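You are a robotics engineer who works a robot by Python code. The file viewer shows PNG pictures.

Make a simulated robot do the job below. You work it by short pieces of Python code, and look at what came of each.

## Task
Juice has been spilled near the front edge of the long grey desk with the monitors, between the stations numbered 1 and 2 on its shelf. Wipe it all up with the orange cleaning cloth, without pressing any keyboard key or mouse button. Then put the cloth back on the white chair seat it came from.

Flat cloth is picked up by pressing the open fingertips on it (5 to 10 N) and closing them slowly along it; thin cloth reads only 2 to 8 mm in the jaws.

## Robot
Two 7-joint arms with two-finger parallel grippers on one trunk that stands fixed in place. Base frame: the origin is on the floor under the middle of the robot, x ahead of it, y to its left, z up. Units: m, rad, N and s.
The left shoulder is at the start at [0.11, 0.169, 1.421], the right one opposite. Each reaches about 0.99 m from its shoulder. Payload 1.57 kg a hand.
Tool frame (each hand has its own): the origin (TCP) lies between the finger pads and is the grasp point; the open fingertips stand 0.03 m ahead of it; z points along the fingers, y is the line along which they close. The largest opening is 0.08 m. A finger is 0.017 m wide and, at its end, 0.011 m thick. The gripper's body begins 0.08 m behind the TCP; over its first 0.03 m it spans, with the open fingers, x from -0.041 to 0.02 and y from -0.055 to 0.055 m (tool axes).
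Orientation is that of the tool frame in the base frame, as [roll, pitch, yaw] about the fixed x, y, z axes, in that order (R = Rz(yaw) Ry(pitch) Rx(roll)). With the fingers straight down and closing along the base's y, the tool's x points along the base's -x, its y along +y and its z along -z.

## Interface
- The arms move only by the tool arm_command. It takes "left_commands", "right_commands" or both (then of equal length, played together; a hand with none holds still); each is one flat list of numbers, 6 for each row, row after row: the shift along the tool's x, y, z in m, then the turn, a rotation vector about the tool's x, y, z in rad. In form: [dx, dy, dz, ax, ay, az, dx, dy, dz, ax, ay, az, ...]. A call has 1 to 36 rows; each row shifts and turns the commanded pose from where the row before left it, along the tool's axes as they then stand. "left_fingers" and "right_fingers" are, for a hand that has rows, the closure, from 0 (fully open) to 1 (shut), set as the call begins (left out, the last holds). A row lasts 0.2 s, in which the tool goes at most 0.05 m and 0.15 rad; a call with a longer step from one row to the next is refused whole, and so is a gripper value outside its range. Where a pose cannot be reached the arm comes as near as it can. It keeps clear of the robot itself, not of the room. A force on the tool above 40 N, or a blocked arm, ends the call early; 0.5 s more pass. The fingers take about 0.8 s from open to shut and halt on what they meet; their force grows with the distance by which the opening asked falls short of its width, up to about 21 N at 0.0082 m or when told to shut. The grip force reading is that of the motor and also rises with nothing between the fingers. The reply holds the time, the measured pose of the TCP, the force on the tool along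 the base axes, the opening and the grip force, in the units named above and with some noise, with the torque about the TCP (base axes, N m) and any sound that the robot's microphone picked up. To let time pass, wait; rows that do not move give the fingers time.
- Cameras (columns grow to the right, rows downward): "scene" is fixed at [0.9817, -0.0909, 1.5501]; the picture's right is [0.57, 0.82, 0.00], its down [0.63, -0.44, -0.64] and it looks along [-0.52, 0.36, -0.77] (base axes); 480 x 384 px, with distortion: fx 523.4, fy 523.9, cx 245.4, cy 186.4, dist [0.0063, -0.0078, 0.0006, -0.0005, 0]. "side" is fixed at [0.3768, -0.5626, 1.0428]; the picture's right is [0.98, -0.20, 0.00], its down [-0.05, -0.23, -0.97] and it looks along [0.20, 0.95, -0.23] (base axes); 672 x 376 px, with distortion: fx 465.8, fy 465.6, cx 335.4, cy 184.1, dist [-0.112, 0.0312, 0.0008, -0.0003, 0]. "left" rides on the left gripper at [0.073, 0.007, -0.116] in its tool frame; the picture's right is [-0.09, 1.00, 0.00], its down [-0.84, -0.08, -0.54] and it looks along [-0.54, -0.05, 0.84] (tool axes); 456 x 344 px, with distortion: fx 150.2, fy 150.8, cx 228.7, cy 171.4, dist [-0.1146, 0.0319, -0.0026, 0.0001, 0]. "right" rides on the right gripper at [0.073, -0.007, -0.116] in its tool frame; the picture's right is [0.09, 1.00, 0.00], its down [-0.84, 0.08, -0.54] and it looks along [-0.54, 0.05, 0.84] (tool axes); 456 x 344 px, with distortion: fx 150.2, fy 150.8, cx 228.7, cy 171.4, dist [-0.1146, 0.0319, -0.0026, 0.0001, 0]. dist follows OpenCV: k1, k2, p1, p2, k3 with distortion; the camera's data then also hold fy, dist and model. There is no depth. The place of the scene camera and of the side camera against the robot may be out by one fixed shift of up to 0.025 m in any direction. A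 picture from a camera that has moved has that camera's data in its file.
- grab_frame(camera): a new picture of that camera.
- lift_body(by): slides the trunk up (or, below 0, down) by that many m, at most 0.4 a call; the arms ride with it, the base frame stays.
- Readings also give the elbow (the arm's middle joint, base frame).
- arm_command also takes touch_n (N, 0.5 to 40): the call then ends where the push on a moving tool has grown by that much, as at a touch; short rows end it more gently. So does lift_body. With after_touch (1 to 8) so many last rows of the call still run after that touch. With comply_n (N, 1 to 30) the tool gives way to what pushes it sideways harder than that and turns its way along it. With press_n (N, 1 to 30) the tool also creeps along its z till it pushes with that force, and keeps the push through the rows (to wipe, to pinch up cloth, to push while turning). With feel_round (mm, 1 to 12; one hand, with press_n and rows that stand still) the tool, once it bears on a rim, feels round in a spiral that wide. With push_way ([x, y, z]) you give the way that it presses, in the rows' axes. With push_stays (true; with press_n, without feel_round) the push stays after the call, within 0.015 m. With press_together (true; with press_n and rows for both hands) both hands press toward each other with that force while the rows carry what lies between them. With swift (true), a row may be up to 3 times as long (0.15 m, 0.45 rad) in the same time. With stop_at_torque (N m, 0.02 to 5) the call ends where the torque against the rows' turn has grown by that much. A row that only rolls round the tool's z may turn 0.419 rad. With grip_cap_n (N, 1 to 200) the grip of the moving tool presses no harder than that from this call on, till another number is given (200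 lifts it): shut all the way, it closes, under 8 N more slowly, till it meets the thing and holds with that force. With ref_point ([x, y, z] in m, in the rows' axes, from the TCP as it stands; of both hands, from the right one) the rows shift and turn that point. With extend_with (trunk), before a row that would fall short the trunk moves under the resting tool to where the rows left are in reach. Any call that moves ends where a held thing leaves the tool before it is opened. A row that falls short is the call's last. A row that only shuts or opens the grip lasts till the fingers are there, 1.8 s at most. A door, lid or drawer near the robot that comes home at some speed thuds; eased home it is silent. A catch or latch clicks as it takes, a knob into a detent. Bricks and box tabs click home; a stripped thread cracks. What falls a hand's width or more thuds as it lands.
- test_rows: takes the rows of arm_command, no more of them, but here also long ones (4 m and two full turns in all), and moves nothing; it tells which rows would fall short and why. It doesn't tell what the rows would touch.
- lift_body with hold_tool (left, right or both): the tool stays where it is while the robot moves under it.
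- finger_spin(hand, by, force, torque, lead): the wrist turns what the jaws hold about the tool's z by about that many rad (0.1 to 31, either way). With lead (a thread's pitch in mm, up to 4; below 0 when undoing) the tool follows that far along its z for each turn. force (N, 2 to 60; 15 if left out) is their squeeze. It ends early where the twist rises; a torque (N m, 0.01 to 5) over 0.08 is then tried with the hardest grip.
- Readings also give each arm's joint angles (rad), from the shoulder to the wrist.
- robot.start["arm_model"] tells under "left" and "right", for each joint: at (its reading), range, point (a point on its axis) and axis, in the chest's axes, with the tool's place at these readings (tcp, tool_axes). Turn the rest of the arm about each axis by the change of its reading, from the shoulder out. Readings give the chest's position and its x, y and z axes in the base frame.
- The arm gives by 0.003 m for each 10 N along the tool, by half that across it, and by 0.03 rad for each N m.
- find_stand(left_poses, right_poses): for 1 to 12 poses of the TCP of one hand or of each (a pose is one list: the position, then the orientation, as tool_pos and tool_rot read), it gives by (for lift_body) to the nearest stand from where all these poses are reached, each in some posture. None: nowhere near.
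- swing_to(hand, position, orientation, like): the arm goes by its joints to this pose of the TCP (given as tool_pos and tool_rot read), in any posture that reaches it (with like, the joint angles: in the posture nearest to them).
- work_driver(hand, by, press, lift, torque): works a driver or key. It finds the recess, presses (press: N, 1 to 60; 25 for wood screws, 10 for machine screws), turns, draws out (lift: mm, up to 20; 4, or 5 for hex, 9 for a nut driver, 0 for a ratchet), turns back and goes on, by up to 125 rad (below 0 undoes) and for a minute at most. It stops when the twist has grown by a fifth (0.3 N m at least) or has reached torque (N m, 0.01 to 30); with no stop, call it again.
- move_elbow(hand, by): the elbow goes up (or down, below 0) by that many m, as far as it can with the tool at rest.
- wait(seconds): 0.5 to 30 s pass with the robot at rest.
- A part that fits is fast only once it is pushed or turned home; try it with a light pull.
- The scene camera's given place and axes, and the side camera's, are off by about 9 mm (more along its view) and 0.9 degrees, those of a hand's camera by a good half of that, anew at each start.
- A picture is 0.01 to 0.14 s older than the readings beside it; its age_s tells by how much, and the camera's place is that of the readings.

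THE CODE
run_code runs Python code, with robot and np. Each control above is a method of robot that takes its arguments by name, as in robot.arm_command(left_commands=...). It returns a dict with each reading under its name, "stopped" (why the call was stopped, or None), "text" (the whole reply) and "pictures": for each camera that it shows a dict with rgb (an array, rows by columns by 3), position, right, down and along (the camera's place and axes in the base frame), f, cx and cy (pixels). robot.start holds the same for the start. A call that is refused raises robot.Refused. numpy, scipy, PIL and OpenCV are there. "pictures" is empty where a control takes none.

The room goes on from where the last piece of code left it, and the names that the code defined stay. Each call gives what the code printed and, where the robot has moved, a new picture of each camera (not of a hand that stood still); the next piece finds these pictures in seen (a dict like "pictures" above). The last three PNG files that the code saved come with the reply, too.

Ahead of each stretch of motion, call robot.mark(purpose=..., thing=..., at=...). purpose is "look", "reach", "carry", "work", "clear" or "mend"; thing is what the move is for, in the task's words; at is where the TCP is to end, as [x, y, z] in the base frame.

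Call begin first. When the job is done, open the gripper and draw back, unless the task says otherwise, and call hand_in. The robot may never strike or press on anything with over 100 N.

Request:
begin()

```text
The code runs in /workdir/runs/start0.
t: 0.0
left_tool_pos: [0.4085, 0.5846, 0.9407]
left_tool_rot: [3.141, 0.0, -3.14]
left_ft_force: [0.2, 0.6, -0.2]
left_ft_torque: [-0.02, -0.01, 0.01]
left_finger_gap: 0.0802
left_gripper_force: 0.1
left_joint angles: [0.251, 0.258, 0.602, 0.258, 0.859, -0.688, -0.82]
left_elbow: [0.2753, 0.4384, 1.1622]
right_tool_pos: [0.663, 0.0702, 0.9546]
right_tool_rot: [-3.14, 0.0, 3.14]
right_ft_force: [0.0, 0.0, 0.5]
right_ft_torque: [0.04, -0.02, 0.01]
right_finger_gap: 0.08
right_gripper_force: 0.0
right_joint angles: [-0.223, 0.436, -0.131, 0.136, -0.07, -0.62, 0.457]
right_elbow: [0.4846, -0.0163, 1.2045]
trunk travel left (down, up): [-0.734, 0.156]
chest position: [0.0032, 0.0019, 1.3347]
chest axes: [[1.0, 0.0, -0.0028], [0.0, 1.0, -0.0015], [0.0028, 0.0015, 1.0]]
at 0 s; pictures: scene, right, left, side
```

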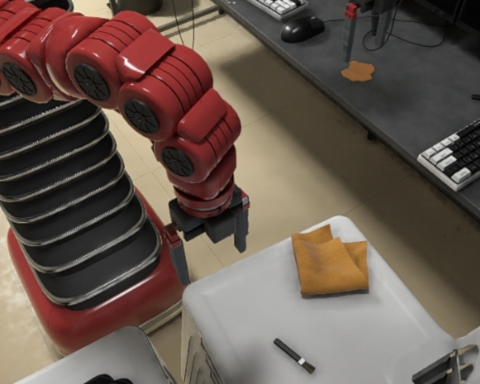

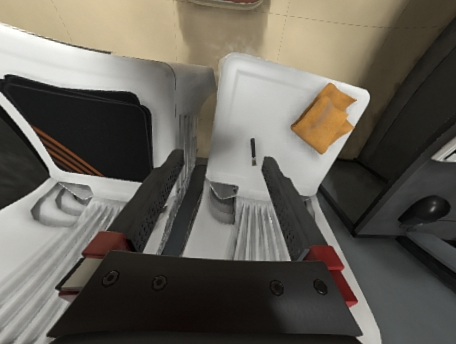

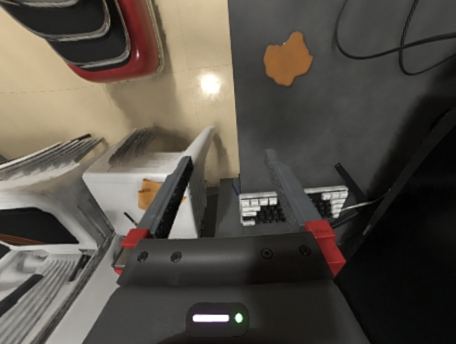

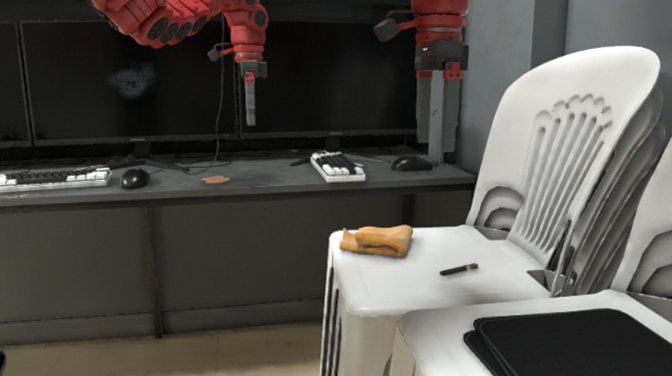

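```python
import cv2, json
from PIL import Image
S=robot.start
print(S.keys())
for k,p in S['pictures'].items():
    print(k,{a:(b if a!='rgb' else b.shape) for a,b in p.items()})
print(S['arm_model'])
def up(p,name,box=None,s=3):
    im=p['rgb']
    if box: im=im[box[1]:box[3],box[0]:box[2]]
    Image.fromarray(cv2.resize(np.ascontiguousarray(im),None,fx=s,fy=s,interpolation=cv2.INTER_CUBIC)).save(name)
P=S['pictures']
up(P['scene'],'scene.png');up(P['side'],'side.png',s=2);up(P['right'],'right.png')
up(P['left'],'left0.png')
```

```text
dict_keys(['stopped', 'text', 't', 'left_tool_pos', 'left_tool_rot', 'left_ft_force', 'left_ft_torque', 'left_finger_gap', 'left_gripper_force', 'left_joint angles', 'left_elbow', 'right_tool_pos', 'right_tool_rot', 'right_ft_force', 'right_ft_torque', 'right_finger_gap', 'right_gripper_force', 'right_joint angles', 'right_elbow', 'trunk travel left (down, up)', 'chest position', 'chest axes', 'pictures', 'arm_model'])
scene {'position': array([ 0.9817, -0.0909,  1.5501]), 'right': array([0.5719, 0.8203, 0.    ]), 'down': array([ 0.6334, -0.4416, -0.6354]), 'along': array([-0.5212,  0.3634, -0.7722]), 'f': 523.4, 'cx': 245.4, 'cy': 186.4, 'fy': 523.9, 'dist': array([ 0.0063, -0.0078,  0.0006, -0.0005,  0.    ]), 'model': 'radial', 'age_s': 0.048, 'rgb': (384, 480, 3)}
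right {'position': array([0.5887, 0.0648, 1.07  ]), 'right': array([-0.0905,  0.9959, -0.0012]), 'down': array([0.8377, 0.0767, 0.5407]), 'along': array([ 0.5386,  0.048 , -0.8412]), 'f': 150.2, 'cx': 228.7, 'cy': 171.4, 'fy': 150.8, 'dist': array([-1.146e-01,  3.190e-02, -2.600e-03,  1.000e-04,  0.000e+00]), 'model': 'radial', 'age_s': 0.033, 'rgb': (344, 456, 3)}
left {'position': array([0.3353, 0.5911, 1.0565]), 'right': array([ 0.0914,  0.9958, -0.0021]), 'down': array([ 0.8389, -0.0758,  0.539 ]), 'along': array([ 0.5366, -0.051 , -0.8423]), 'f': 150.2, 'cx': 228.7, 'cy': 171.4, 'fy': 150.8, 'dist': array([-1.146e-01,  3.190e-02, -2.600e-03,  1.000e-04,  0.000e+00]), 'model': 'radial', 'age_s': 0.018, 'rgb': (344, 456, 3)}
side {'position': array([ 0.3768, -0.5626,  1.0428]), 'right': array([ 0.9789, -0.2044,  0.    ]), 'down': array([-0.048, -0.23 , -0.972]), 'along': array([ 0.1987,  0.9515, -0.235 ]), 'f': 465.8, 'cx': 335.4, 'cy': 184.1, 'fy': 465.6, 'dist': array([-0.112 ,  0.0312,  0.0008, -0.0003,  0.    ]), 'model': 'radial', 'age_s': 0.046, 'rgb': (376, 672, 3)}
{'left': {'at': [0.2508, 0.25866, 0.60266, 0.25918, 0.85835, -0.68749, -0.82118], 'range': [[-2.46091, 2.46091], [-0.41888, 0.64577], [-0.62832, 0.62832], [-0.29671, 0.64577], [-2.86234, 2.86234], [-0.68068, 0.68068], [-3.00197, 3.00197]], 'point': [[0.106, 0.1672, 0.0861], [0.1484, 0.1782, -0.1045], [0.2118, 0.2282, -0.1791], [0.2717, 0.4406, -0.1721], [0.3062, 0.4777, -0.1447], [0.4025, 0.581, -0.174], [0.4028, 0.5811, -0.234]], 'axis': [[-0.0028, -0.0015, 1.0], [0.7448, -2.9061, -0.0023], [1.3785, 0.3522, 1.4056], [2.8977, -0.7306, -2.6589], [-0.599, -0.644, -0.4759], [2.1951, -2.0449, 0.004], [-0.004, -0.0023, 1.0]], 'slides': [False, False, False, False, False, False, False], 'tcp': [0.4034, 0.5815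, -0.389], 'tool_axes': [[-1.0, 0.0003, -0.004], [0.0003, 1.0, 0.0023], [0.004, 0.0023, -1.0]]}, 'right': {'at': [-0.22393, 0.43616, -0.13055, 0.13596, -0.07016, -0.61942, 0.45745], 'range': [[-2.46091, 2.46091], [-0.41888, 0.64577], [-0.62832, 0.62832], [-0.29671, 0.64577], [-2.86234, 2.86234], [-0.68068, 0.68068], [-3.00197, 3.00197]], 'point': [[0.106, -0.1715, 0.0856], [0.1732, -0.1561, -0.0884], [0.2796, -0.1241, -0.1178], [0.4813, -0.0191, -0.1284], [0.5308, 0.0052, -0.1118], [0.6569, 0.067, -0.1612], [0.6572, 0.0672, -0.2212]], 'axis': [[0.0028, 0.0015, -1.0], [0.6662, -2.9251, -0.0025], [-0.5003, -0.1123, -1.9332], [1.831, -3.5462, -0.2679], [0.8595, 0.422, 0.2885], [1.3221, -2.693, 0.0004], [0.0045, 0.0021, -1.0]], 'slides': [False, False, False, False, False, False, False], 'tcp': [0.6579, 0.0675, -0.3762], 'tool_axes': [[-1.0, 0.001, -0.0045], [0.001, 1.0, 0.0021], [0.0045, 0.0021, -1.0]]}}
at 0 s; pictures: side.png, right.png, left0.png
```

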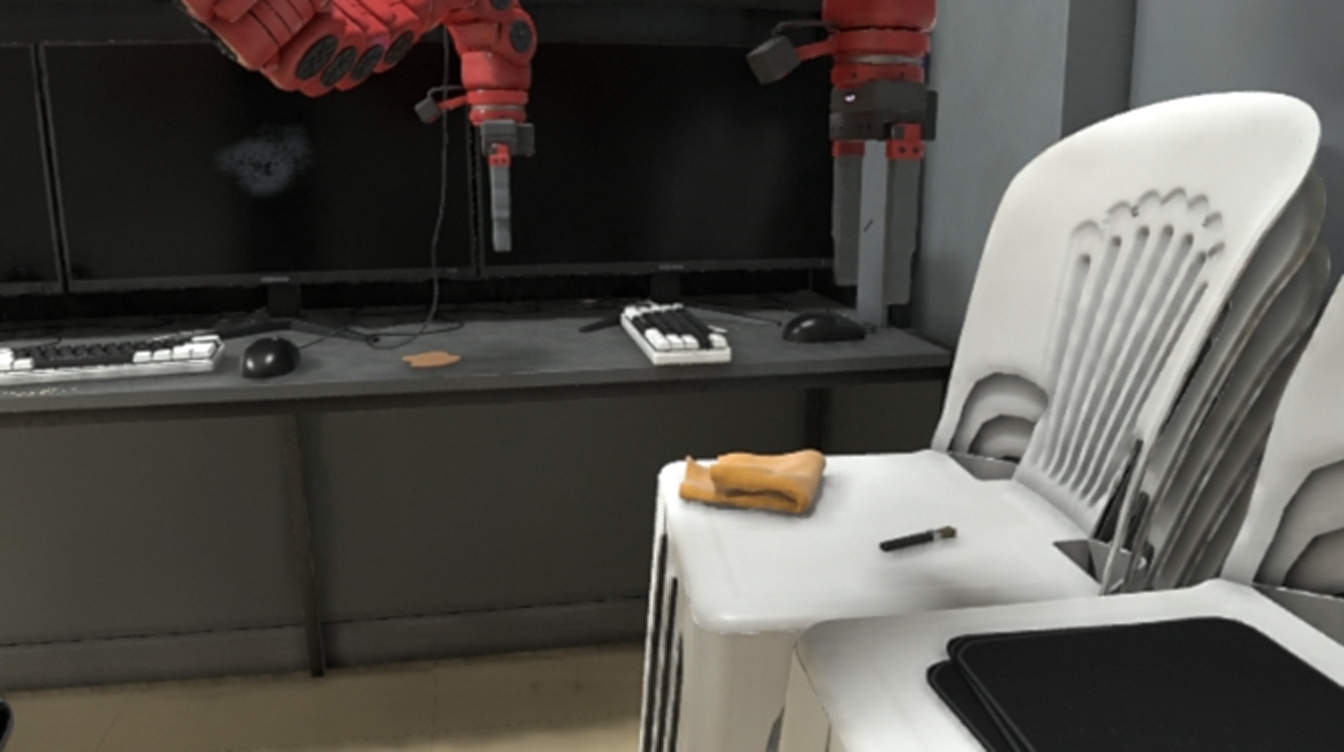

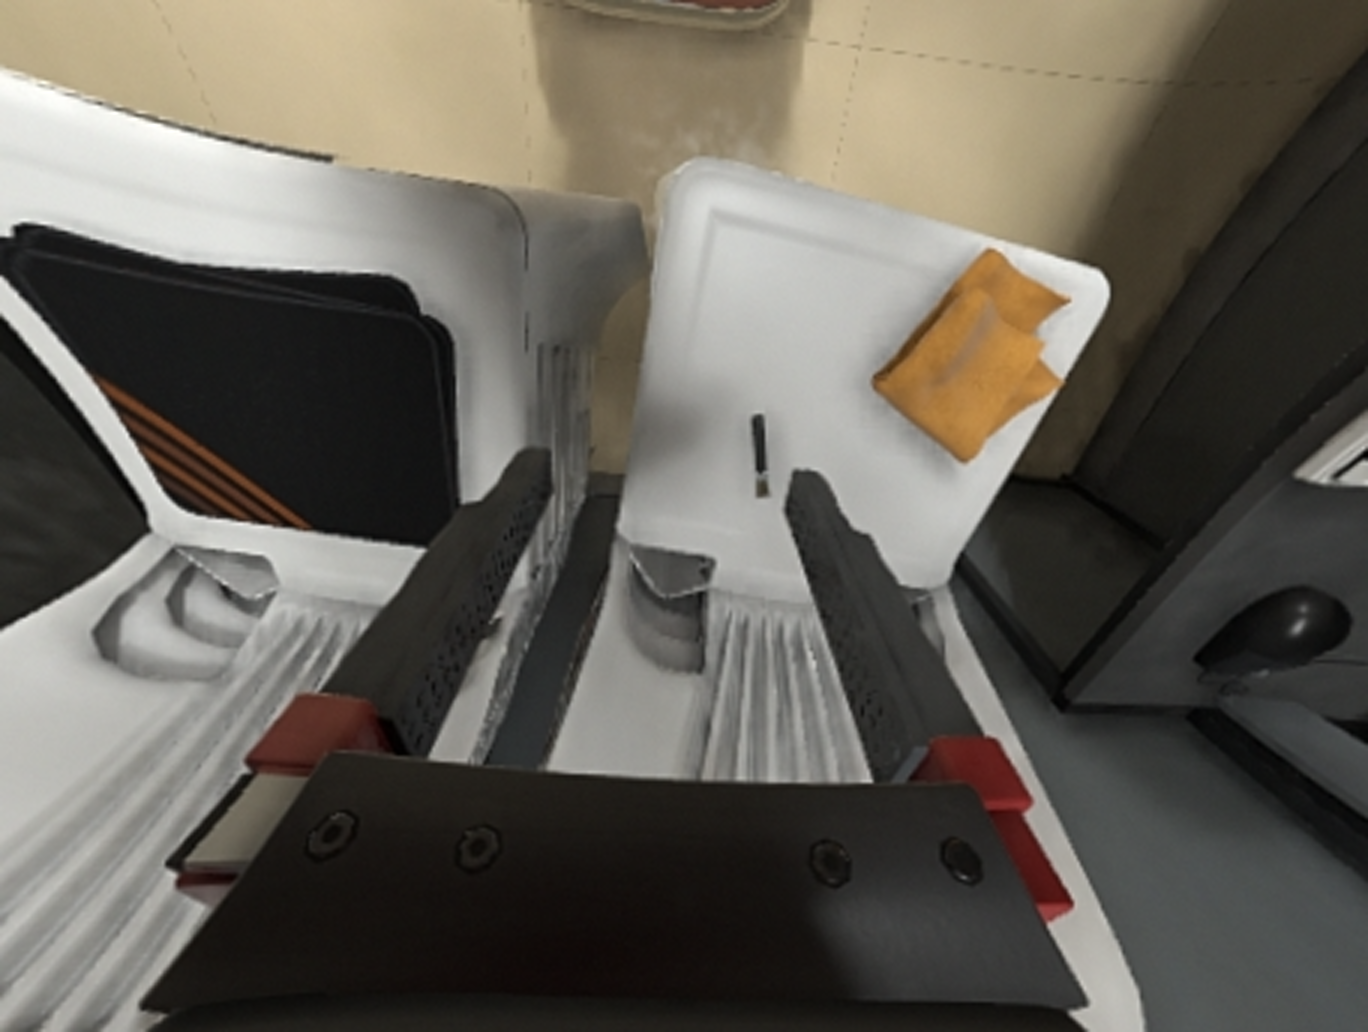

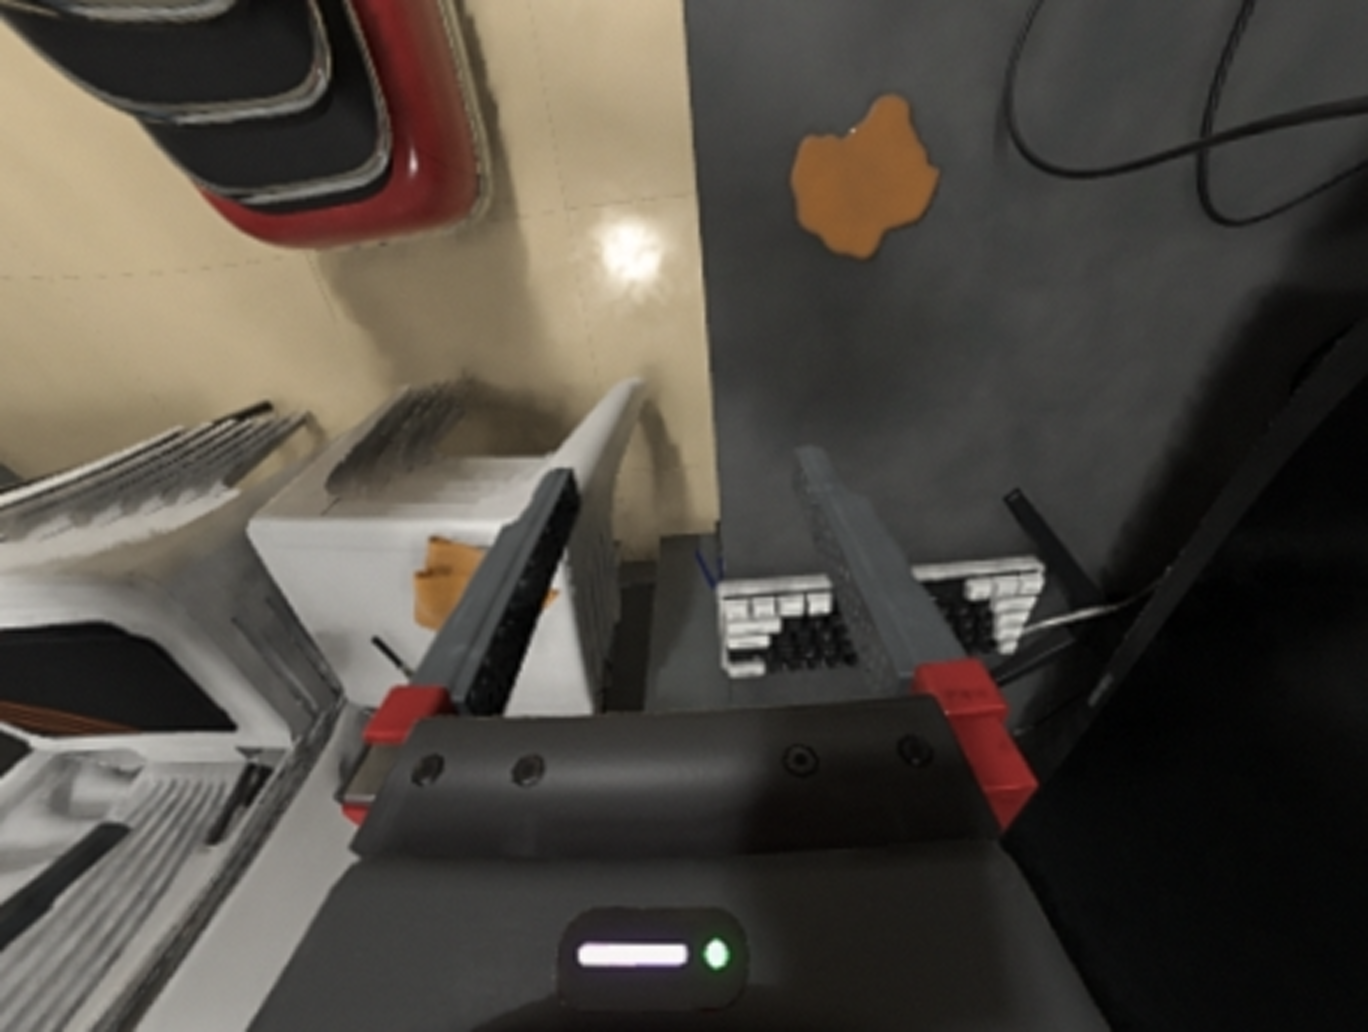

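```python
up(P['scene'],'a.png',(270,200,400,320),8)
up(P['side'],'b.png',(320,205,450,275),8)
up(P['right'],'c.png',(275,70,385,170),8)
```

```text
at 0 s; pictures: a.png, b.png, c.png
```

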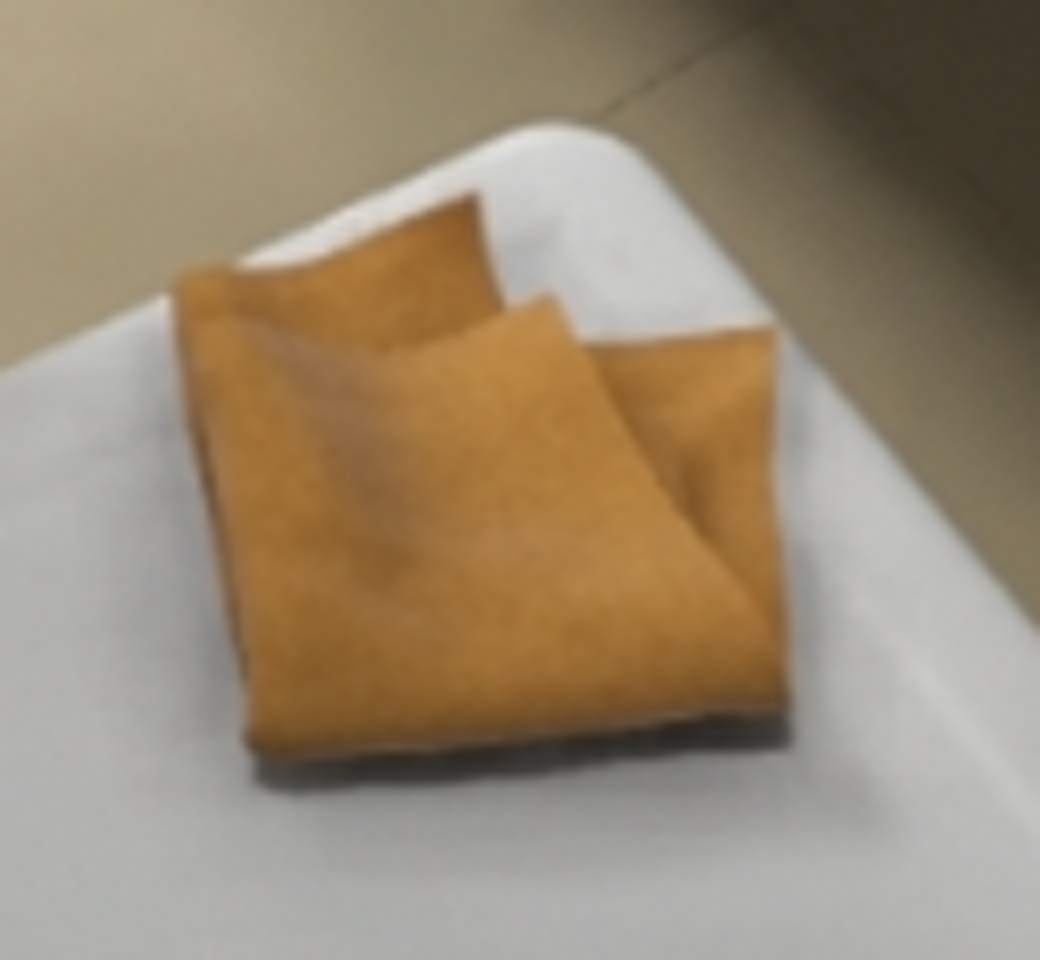

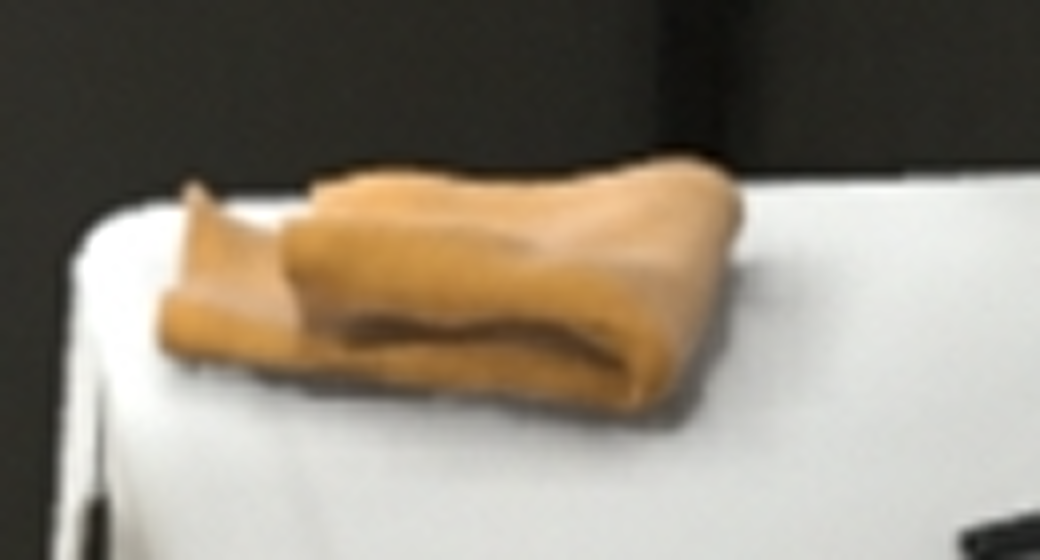

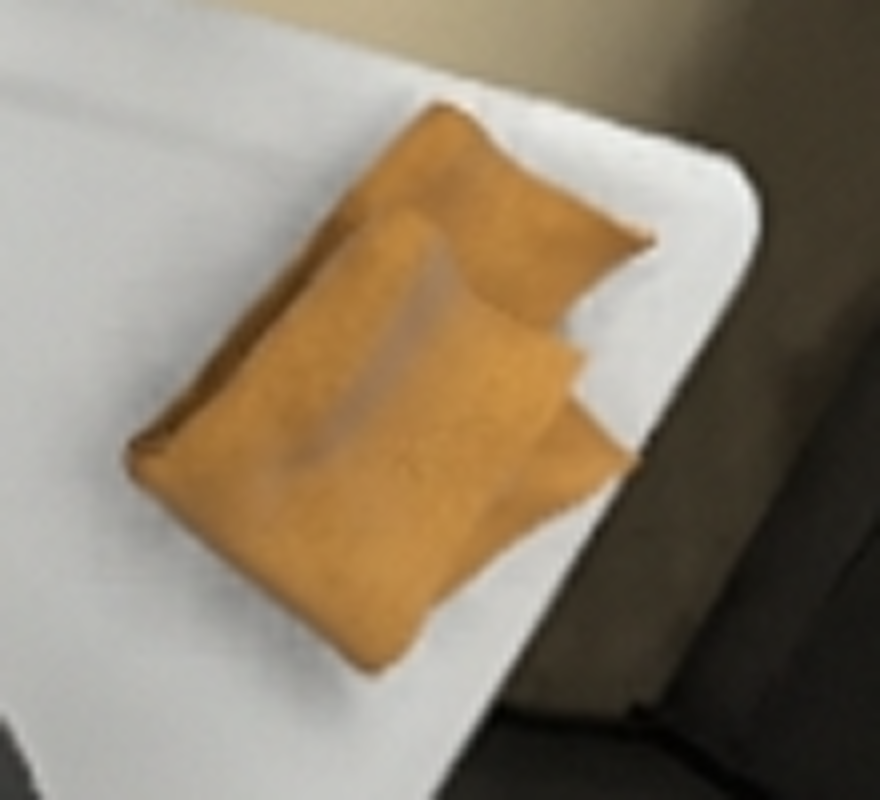

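View /workdir/runs/start0/scene.png

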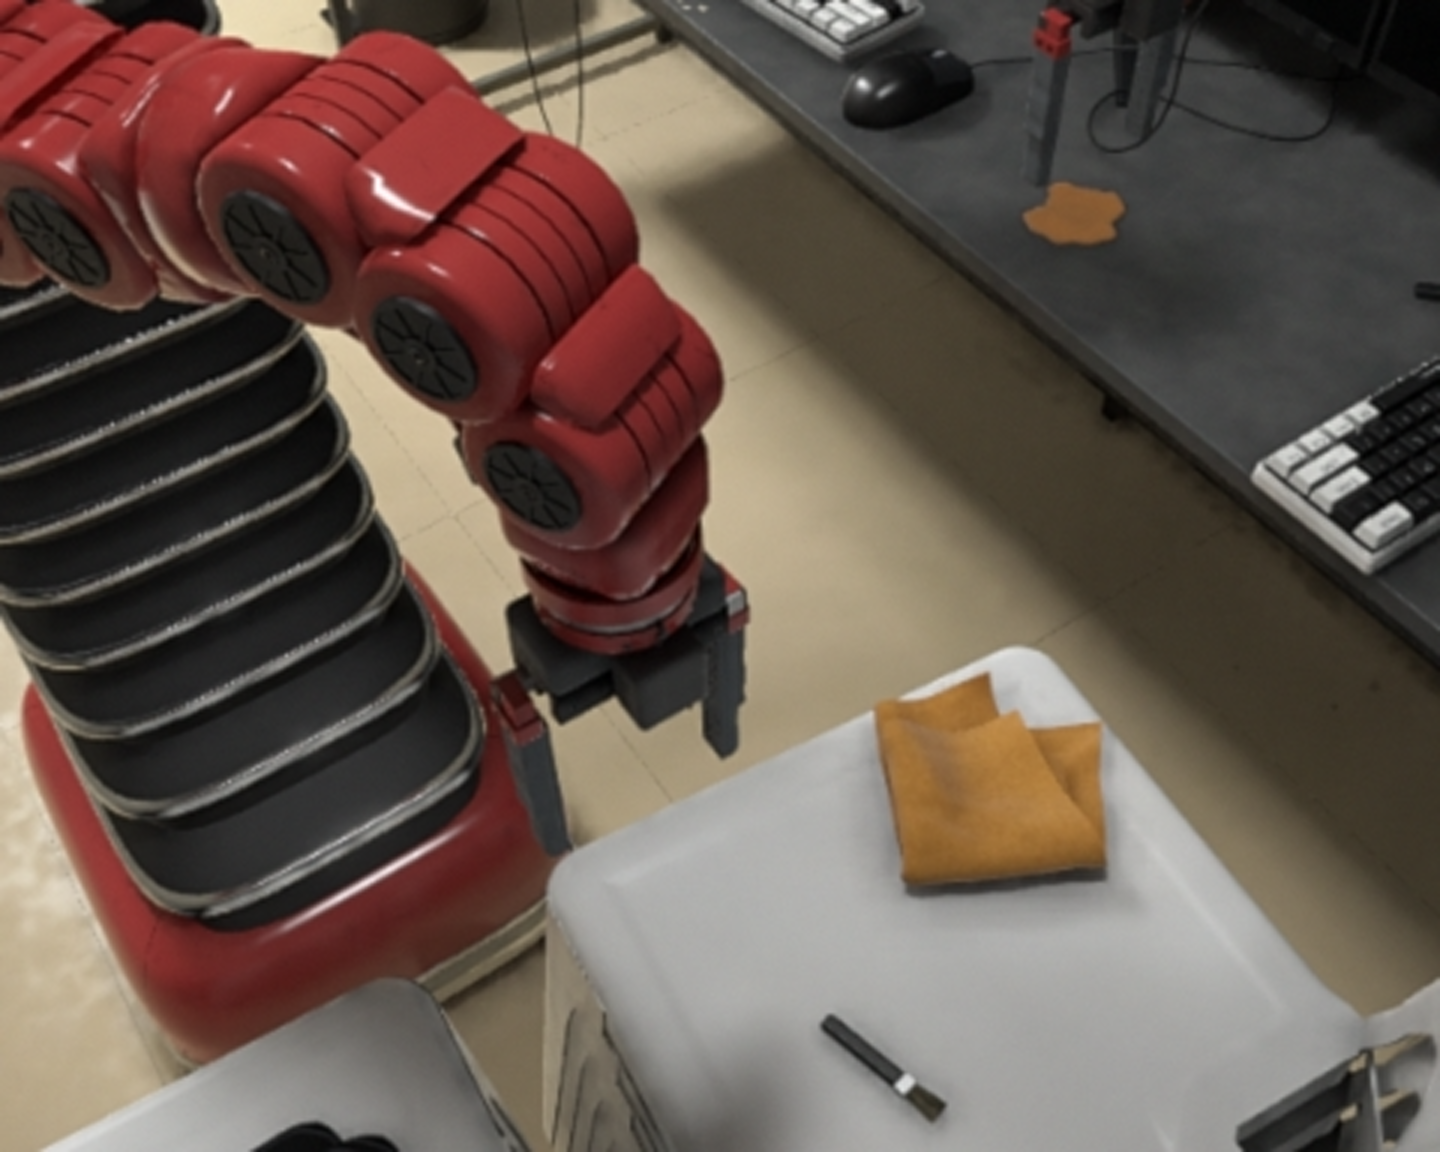

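```python
from scipy.spatial.transform import Rotation as Rot
np.set_printoptions(precision=4,suppress=True)
def KD(p): return np.array([[p['f'],0,p['cx']],[0,p['fy'],p['cy']],[0,0,1.]]),np.array(p['dist'],float)
def ray(p,uv):
    K,D=KD(p)
    n=cv2.undistortPointsIter(np.array([[uv]],float),K,D,None,None,(3,100,1e-9))[0,0]
    d=n[0]*np.array(p['right'])+n[1]*np.array(p['down'])+np.array(p['along'])
    return np.array(p['position'],float),d/np.linalg.norm(d)
def tri(*obs):
    A=np.zeros((3,3));b=np.zeros(3);rs=[ray(p,uv) for p,uv in obs]
    for o,d in rs:
        M=np.eye(3)-np.outer(d,d);A+=M;b+=M@o
    x=np.linalg.solve(A,b)
    return x,np.array([np.linalg.norm(np.cross(x-o,d)) for o,d in rs])
def onz(p,uv,z):
    o,d=ray(p,uv);return o+d*(z-o[2])/d[2]
def proj(p,X):
    X=np.atleast_2d(X)-p['position'];K,D=KD(p)
    c=X@np.array([p['right'],p['down'],p['along']]).T
    return cv2.projectPoints(c.astype(float),np.zeros(3),np.zeros(3),K,D)[0][:,0]
sc,sd,L,Rr=P['scene'],P['side'],P['left'],P['right']
A=lambda x,y:(sc,(270+(x+.5)/8-.5,200+(y+.5)/8-.5))
B=lambda x,y:(sd,(320+(x+.5)/8-.5,205+(y+.5)/8-.5))
C=lambda x,y:(Rr,(275+(x+.5)/8-.5,70+(y+.5)/8-.5))
for n,o in dict(tip1=(A(475,192),B(192,182),C(655,240)),fold_near=(A(178,280),B(165,310),C(440,103)),toptip=(A(552,295),B(315,187),C(585,350)),corner=(A(252,750),B(640,385),C(130,460)),far=(A(787,705),B(738,200),C(375,675)),tip3=(A(775,328),C(640,462))).items():
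    print(n,tri(*o), tri(*o[:2])[0], tri(o[0],o[-1])[0])
def centro(p,box):
    im=p['rgb'].astype(int);m=(im[...,0]-im[...,2]>45);mm=np.zeros_like(m);mm[box[1]:box[3],box[0]:box[2]]=1;m&=mm
    v,u=np.nonzero(m);return (u.mean(),v.mean()),m
c1,m1=centro(sc,(335,55,385,90));c2,m2=centro(sd,(195,170,240,190));c3,m3=centro(L,(255,20,320,95))
print(c1,c2,c3)
print('spill',tri((sc,c1),(sd,c2),(L,c3)),tri((sc,c1),(sd,c2)),tri((sc,c1),(L,c3)),tri((sd,c2),(L,c3)))
print('brush',tri((sc,(828/3,1022/3)),(sd,(882/2,546/2)),(Rr,(758/3,416/3))),tri((sc,(905/3,1083/3)),(sd,(937/2,535/2)),(Rr,(762/3,478/3))))
print('kb corner',tri((sc,(1255/3,470/3)),(sd,(655/2,353/2)),(L,(720/3,587/3))))
for h in('left','right'):
    t=np.array(S[h+'_tool_pos'])
    for s in(-1,1):
        X=t+[0,s*.0455,-.03];print(h,s,proj(sc,X)*3,proj(sd,X)*2,proj(P[h],X)*3)
```

```text
tip1 (array([0.5918, 0.3744, 0.7126]), array([0.0084, 0.0016, 0.0098])) [0.59   0.3815 0.7132] [0.5919 0.3757 0.7098]
fold_near (array([0.5674, 0.2996, 0.7059]), array([0.0107, 0.0009, 0.0113])) [0.5659 0.3092 0.7053] [0.5673 0.3002 0.7042]
toptip (array([0.6247, 0.3701, 0.7107]), array([0.0091, 0.001 , 0.01  ])) [0.6232 0.3776 0.711 ] [0.6247 0.3711 0.7085]
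corner (array([0.6744, 0.238 , 0.7031]), array([0.0093, 0.0034, 0.0103])) [0.672  0.2472 0.6997] [0.6766 0.2335 0.7142]
far (array([0.7369, 0.3427, 0.71  ]), array([0.0074, 0.0015, 0.0072])) [0.7354 0.3488 0.7087] [0.7372 0.3402 0.7147]
tip3 (array([0.6576, 0.4166, 0.6976]), array([0.0083, 0.0083])) [0.6576 0.4166 0.6976] [0.6576 0.4166 0.6976]
(np.float64(358.23974082073437), np.float64(71.22246220302375)) (np.float64(215.19834710743802), np.float64(179.2479338842975)) (np.float64(287.41044323011533), np.float64(59.65391621129326))
spill (array([0.3126, 0.6946, 0.7632]), array([0.0063, 0.0049, 0.0051])) (array([0.3079, 0.7078, 0.7584]), array([0.0011, 0.0011])) (array([0.3178, 0.6905, 0.7707]), array([0.0043, 0.0043])) (array([0.3114, 0.6894, 0.7632]), array([0.0032, 0.0032]))
brush (array([0.718 , 0.1478, 0.698 ]), array([0.0112, 0.0036, 0.0093])) (array([0.7744, 0.1595, 0.701 ]), array([0.0136, 0.007 , 0.0083]))
kb corner (array([0.5948, 0.598 , 0.776 ]), array([0.0035, 0.0037, 0.006 ]))
left -1 [[1026.642   197.6773]] [[505.0276 260.272 ]] [[564.6642 478.0682]]
left 1 [[1128.6916  149.1214]] [[502.6251 251.7498]] [[813.7883 457.7679]]
right -1 [[537.3551 888.1706]] [[900.895  319.5119]] [[556.8814 459.7929]]
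right 1 [[708.4421 785.7459]] [[850.4683 298.6125]] [[805.8224 480.146 ]]
at 0 s; pictures: none, as the robot has not moved
```

```python
def avg(cam,n=6):
    ps=[robot.grab_frame(camera=cam)['pictures'][cam] for _ in range(n)]
    p=dict(ps[-1]);p['rgb']=np.mean([q['rgb'] for q in ps],0).round().astype(np.uint8);return p
P0={c:avg(c) for c in P}
def tile(items,name,s=8):
    ims=[cv2.resize(np.ascontiguousarray(p['rgb'][b[1]:b[3],b[0]:b[2]]),None,fx=s,fy=s,interpolation=cv2.INTER_CUBIC) for p,b in items]
    H=max(i.shape[0] for i in ims)
    ims=[np.pad(i,((0,H-i.shape[0]),(0,0),(0,0))) for i in ims]
    im=np.hstack(ims);im=(255*(im/255.)**.7).astype(np.uint8)
    Image.fromarray(im).save(name)
tile([(P0['scene'],(165,220,265,300)),(P0['scene'],(330,10,400,90))],'a.png')
tile([(P0['side'],(400,100,480,180)),(P0['side'],(220,70,290,150))],'b.png')
tile([(P0['left'],(170,130,290,190)),(P0['right'],(165,130,285,190))],'c.png',6)
```

```text
at 0 s; pictures: a.png, b.png, c.png
```

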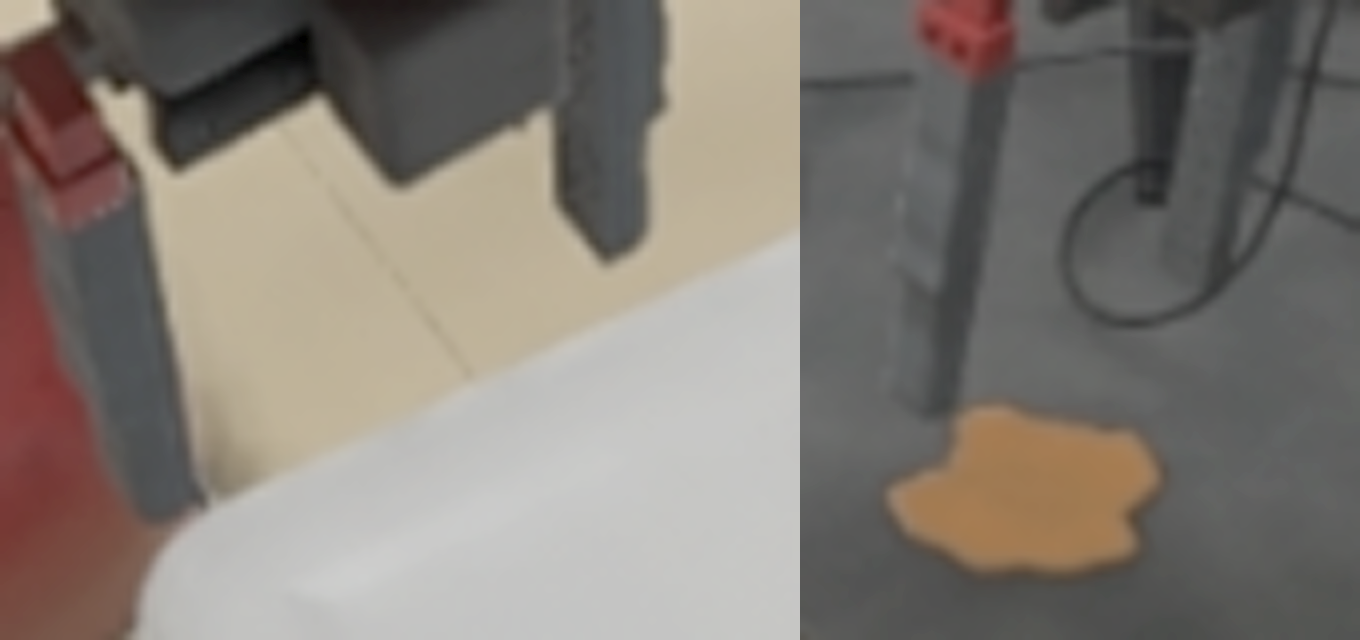

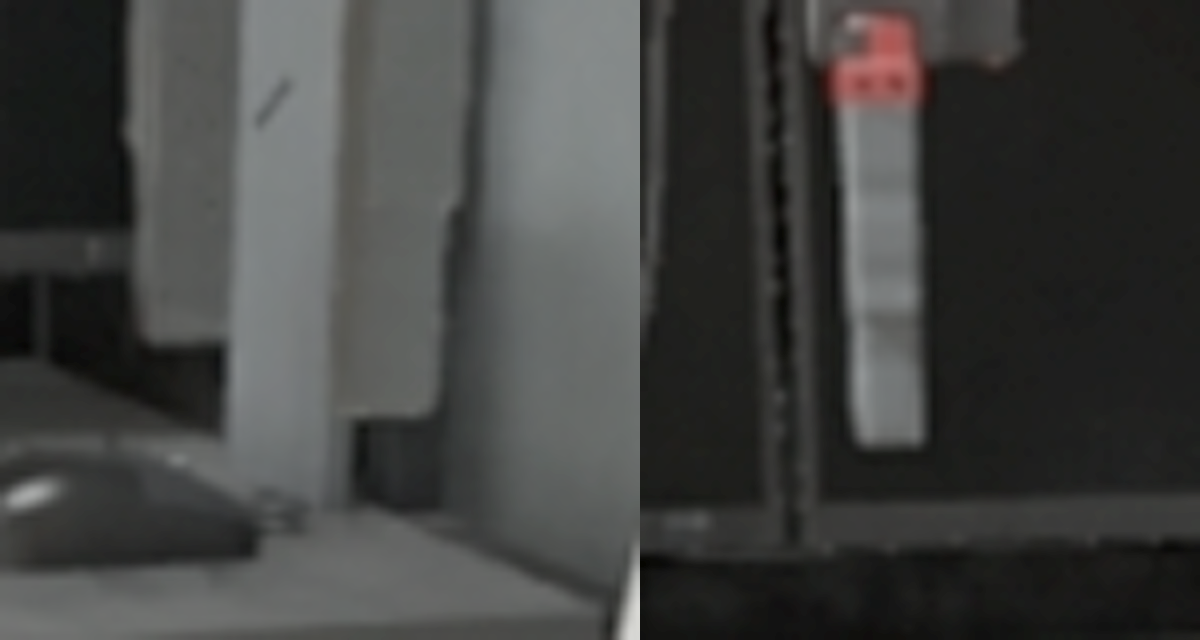

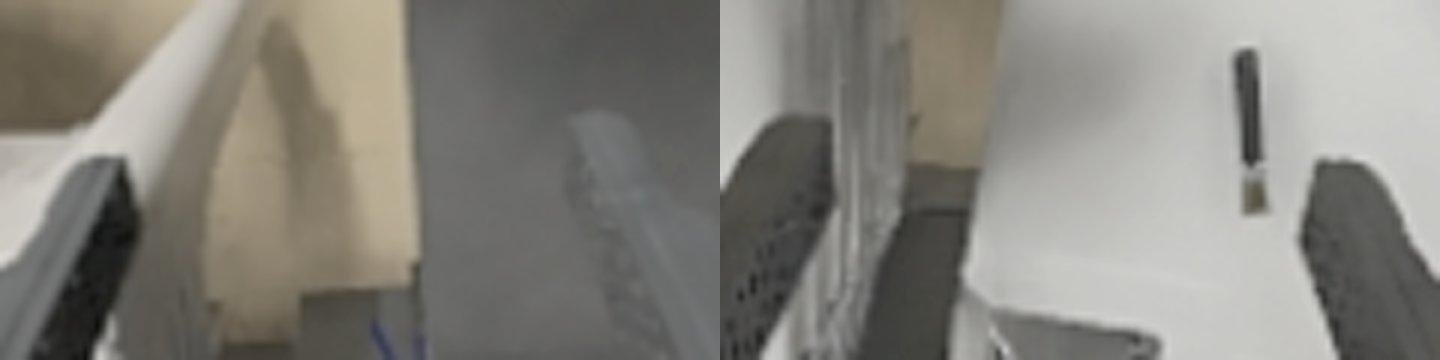

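```python
from scipy.optimize import least_squares
names=['scene','side','left','right']
def corr(p,x):
    q=dict(p);R=Rot.from_rotvec(x[3:6]).as_matrix()
    q['position']=np.array(p['position'])+x[:3]
    for k in('right','down','along'):q[k]=R@np.array(p[k])
    return q
tl=np.array(S['left_tool_pos']);tr=np.array(S['right_tool_pos'])
f=lambda t,s:t+[0,s*.0455,-.03]
known=[('scene',f(tr,-1),(184.5,280.8)),('scene',f(tr,1),(239.9,247.7)),('scene',f(tl,-1),(345.4,58.9)),('scene',f(tl,1),(379.3,43.0)),
('side',f(tr,-1),(447.7,151)),('side',f(tr,1),(423.3,142)),('side',f(tl,-1),(250.8,124.9)),
('left',tl+[-.0085,-.04,-.03],(170+124/6-.5,130+157/6-.5)),('left',tl+[-.0085,.04,-.03],(170+568/6-.5,130+114/6-.5)),
('right',tr+[-.0085,-.04,-.03],(165+(832-720)/6-.5,130+117/6-.5)),('right',tr+[-.0085,.04,-.03],(165+(1316-720)/6-.5,130+158/6-.5))]
nm=lambda o:([k for k in names if P[k] is o[0]][0],o[1])
pts=dict(tip1=(A(475,192),B(192,182),C(655,240)),fold_near=(A(178,280),B(165,310),C(440,103),(L,(432/3,538/3))),toptip=(A(552,295),B(315,187),C(585,350)),corner=(A(252,750),B(640,385),C(130,460)),far=(A(787,705),B(738,200),C(375,675)),tip3=(A(775,328),C(640,462),(L,(557/3,593/3))),
spill=((sc,c1),(sd,c2),(L,c3)),b1=((sc,(828/3,1020/3)),(sd,(881/2,546/2)),(Rr,(758/3,415/3))),b2=((sc,(905/3,1083/3)),(sd,(937/2,535/2)),(Rr,(762/3,478/3))),kb=((sc,(1255/3,470/3)),(sd,(655/2,353/2)),(L,(720/3,587/3))))
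pts={k:[nm(o) for o in v] for k,v in pts.items()}
X0=np.array([tri(*[(P[c],uv) for c,uv in v])[0] for v in pts.values()])
def cams(x):
    return {n:corr(P[n],x[6*i:6*i+6]+(np.r_[x[24:27],0,0,0] if i<2 else 0)) for i,n in enumerate(names)}
def res(x):
    cs=cams(x);r=[]
    for i in range(4):
        k=1 if i<2 else .55
        r+=list(x[6*i:6*i+3]/(.006*k))+list(x[6*i+3:6*i+6]/(.01*k))
    r+=list(x[24:27]/.012)
    for c,X,uv in known:r+=list((proj(cs[c],X)[0]-uv)/1.2)
    for X,v in zip(x[27:].reshape(-1,3),pts.values()):
        for c,uv in v:r+=list((proj(cs[c],X)[0]-uv)/1.)
    return np.array(r)
sol=least_squares(res,np.r_[np.zeros(27),X0.ravel()],loss='soft_l1',x_scale=.01)
print(sol.x[:24].reshape(4,6),sol.x[24:27]);print(np.round(sol.fun[27:],1))
for k,X in zip(pts,sol.x[27:].reshape(-1,3)):print(k,X)
CS=cams(sol.x)
```

```text
[[ 0.0063 -0.0072  0.0036 -0.001  -0.0037  0.0079]
 [-0.003   0.0037 -0.0047 -0.0068 -0.0001  0.0026]
 [-0.0037  0.0023  0.0008 -0.0006 -0.0003 -0.0023]
 [ 0.0005  0.0043 -0.0078  0.0025  0.0035 -0.0009]] [ 0.0083 -0.0066 -0.0025]
[-0.3 -0.1  0.2  0.4  0.2 -0.2  0.1 -0.  -0.1  0.5 -0.4 -0.3  0.3 -1.
  0.2 -0.6  0.1  0.1  0.8  0.3 -0.9 -0.2 -0.  -0.1  0.2  0.1  0.  -0.1
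  0.1  0.2 -0.2  0.6  1.   0.7 -1.2 -0.  -0.2  0.1 -0.   0.1  0.2  0.2
  0.  -0.5  1.5  0.2  0.2 -0.6  0.3 -0.7  0.3  0.  -0.9 -0.4 -0.  -0.3
 -0.3  0.1  0.2  0.1 -0.3 -0.   0.2  0.   0.1  0.  -0.3  0.1  0.1  0.
  0.7  0.1  0.2  2.6 -1.2 -0.9 -0.2 -0.7  0.1  0.1 -0.5  0.2  0.   0.5]
tip1 [0.5947 0.3733 0.6988]
fold_near [0.5703 0.2999 0.6903]
toptip [0.6279 0.3698 0.6962]
corner [0.679  0.2376 0.6867]
far [0.7417 0.3436 0.6936]
tip3 [0.6608 0.4161 0.6844]
spill [0.3099 0.6985 0.7443]
b1 [0.7229 0.1477 0.68  ]
b2 [0.7813 0.1589 0.6821]
kb [0.5997 0.5972 0.7611]
at 0 s; pictures: none, as the robot has not moved
```

```python
for n in names: CS[n]['rgb']=P0[n]['rgb']
def ortho(p,z,xr,yr,s=2000,g=1.):
    xs=np.arange(xr[0],xr[1],1/s);ys=np.arange(yr[1],yr[0],-1/s)
    XX,YY=np.meshgrid(xs,ys);X=np.c_[XX.ravel(),YY.ravel(),np.full(XX.size,z)]
    c=(X-p['position'])@np.array([p['right'],p['down'],p['along']]).T
    x=c[:,0]/c[:,2];y=c[:,1]/c[:,2];r2=x*x+y*y;k1,k2,p1,p2,k3=p['dist'];k=1+k1*r2+k2*r2**2
    u=p['f']*(x*k+2*p1*x*y+p2*(r2+2*x*x))+p['cx'];v=p['fy']*(y*k+p1*(r2+2*y*y)+2*p2*x*y)+p['cy']
    u[c[:,2]<=0]=-10
    im=cv2.remap(np.ascontiguousarray(p['rgb']),u.reshape(XX.shape).astype('f4'),v.reshape(XX.shape).astype('f4'),cv2.INTER_CUBIC)
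    im=(255*(im/255.)**g).astype(np.uint8);o=im.copy()
    for x in np.arange(np.ceil(xr[0]/.05)*.05,xr[1],.05):
        a=int((x-xr[0])*s);cv2.line(o,(a,0),(a,o.shape[0]),(0,255,255),1);cv2.putText(im,'%.2f'%x,(a+2,14),0,.45,(0,255,0),1);cv2.putText(o,'%.2f'%x,(a+2,14),0,.45,(0,255,0),1)
    for y in np.arange(np.ceil(yr[0]/.05)*.05,yr[1],.05):
        a=int((yr[1]-y)*s);cv2.line(o,(0,a),(o.shape[1],a),(0,255,255),1);cv2.putText(im,'%.2f'%y,(2,a-2),0,.45,(0,255,0),1);cv2.putText(o,'%.2f'%y,(2,a-2),0,.45,(0,255,0),1)
    return cv2.addWeighted(im,.7,o,.3,0)
sv=lambda im,n:Image.fromarray(im).save(n)
sv(np.hstack([ortho(CS[c],.695,(.5,.82),(.16,.48)) for c in('scene','right')]),'a.png')
sv(np.vstack([ortho(CS[c],.745,(0.0,.8),(.52,.98),1400,.7) for c in('scene','left')]),'b.png')
sv((255*(cv2.resize(P0['side']['rgb'],None,fx=2,fy=2,interpolation=cv2.INTER_CUBIC)/255.)**.55).astype(np.uint8),'c.png')
```

```text
at 0 s; pictures: a.png, b.png, c.png
```

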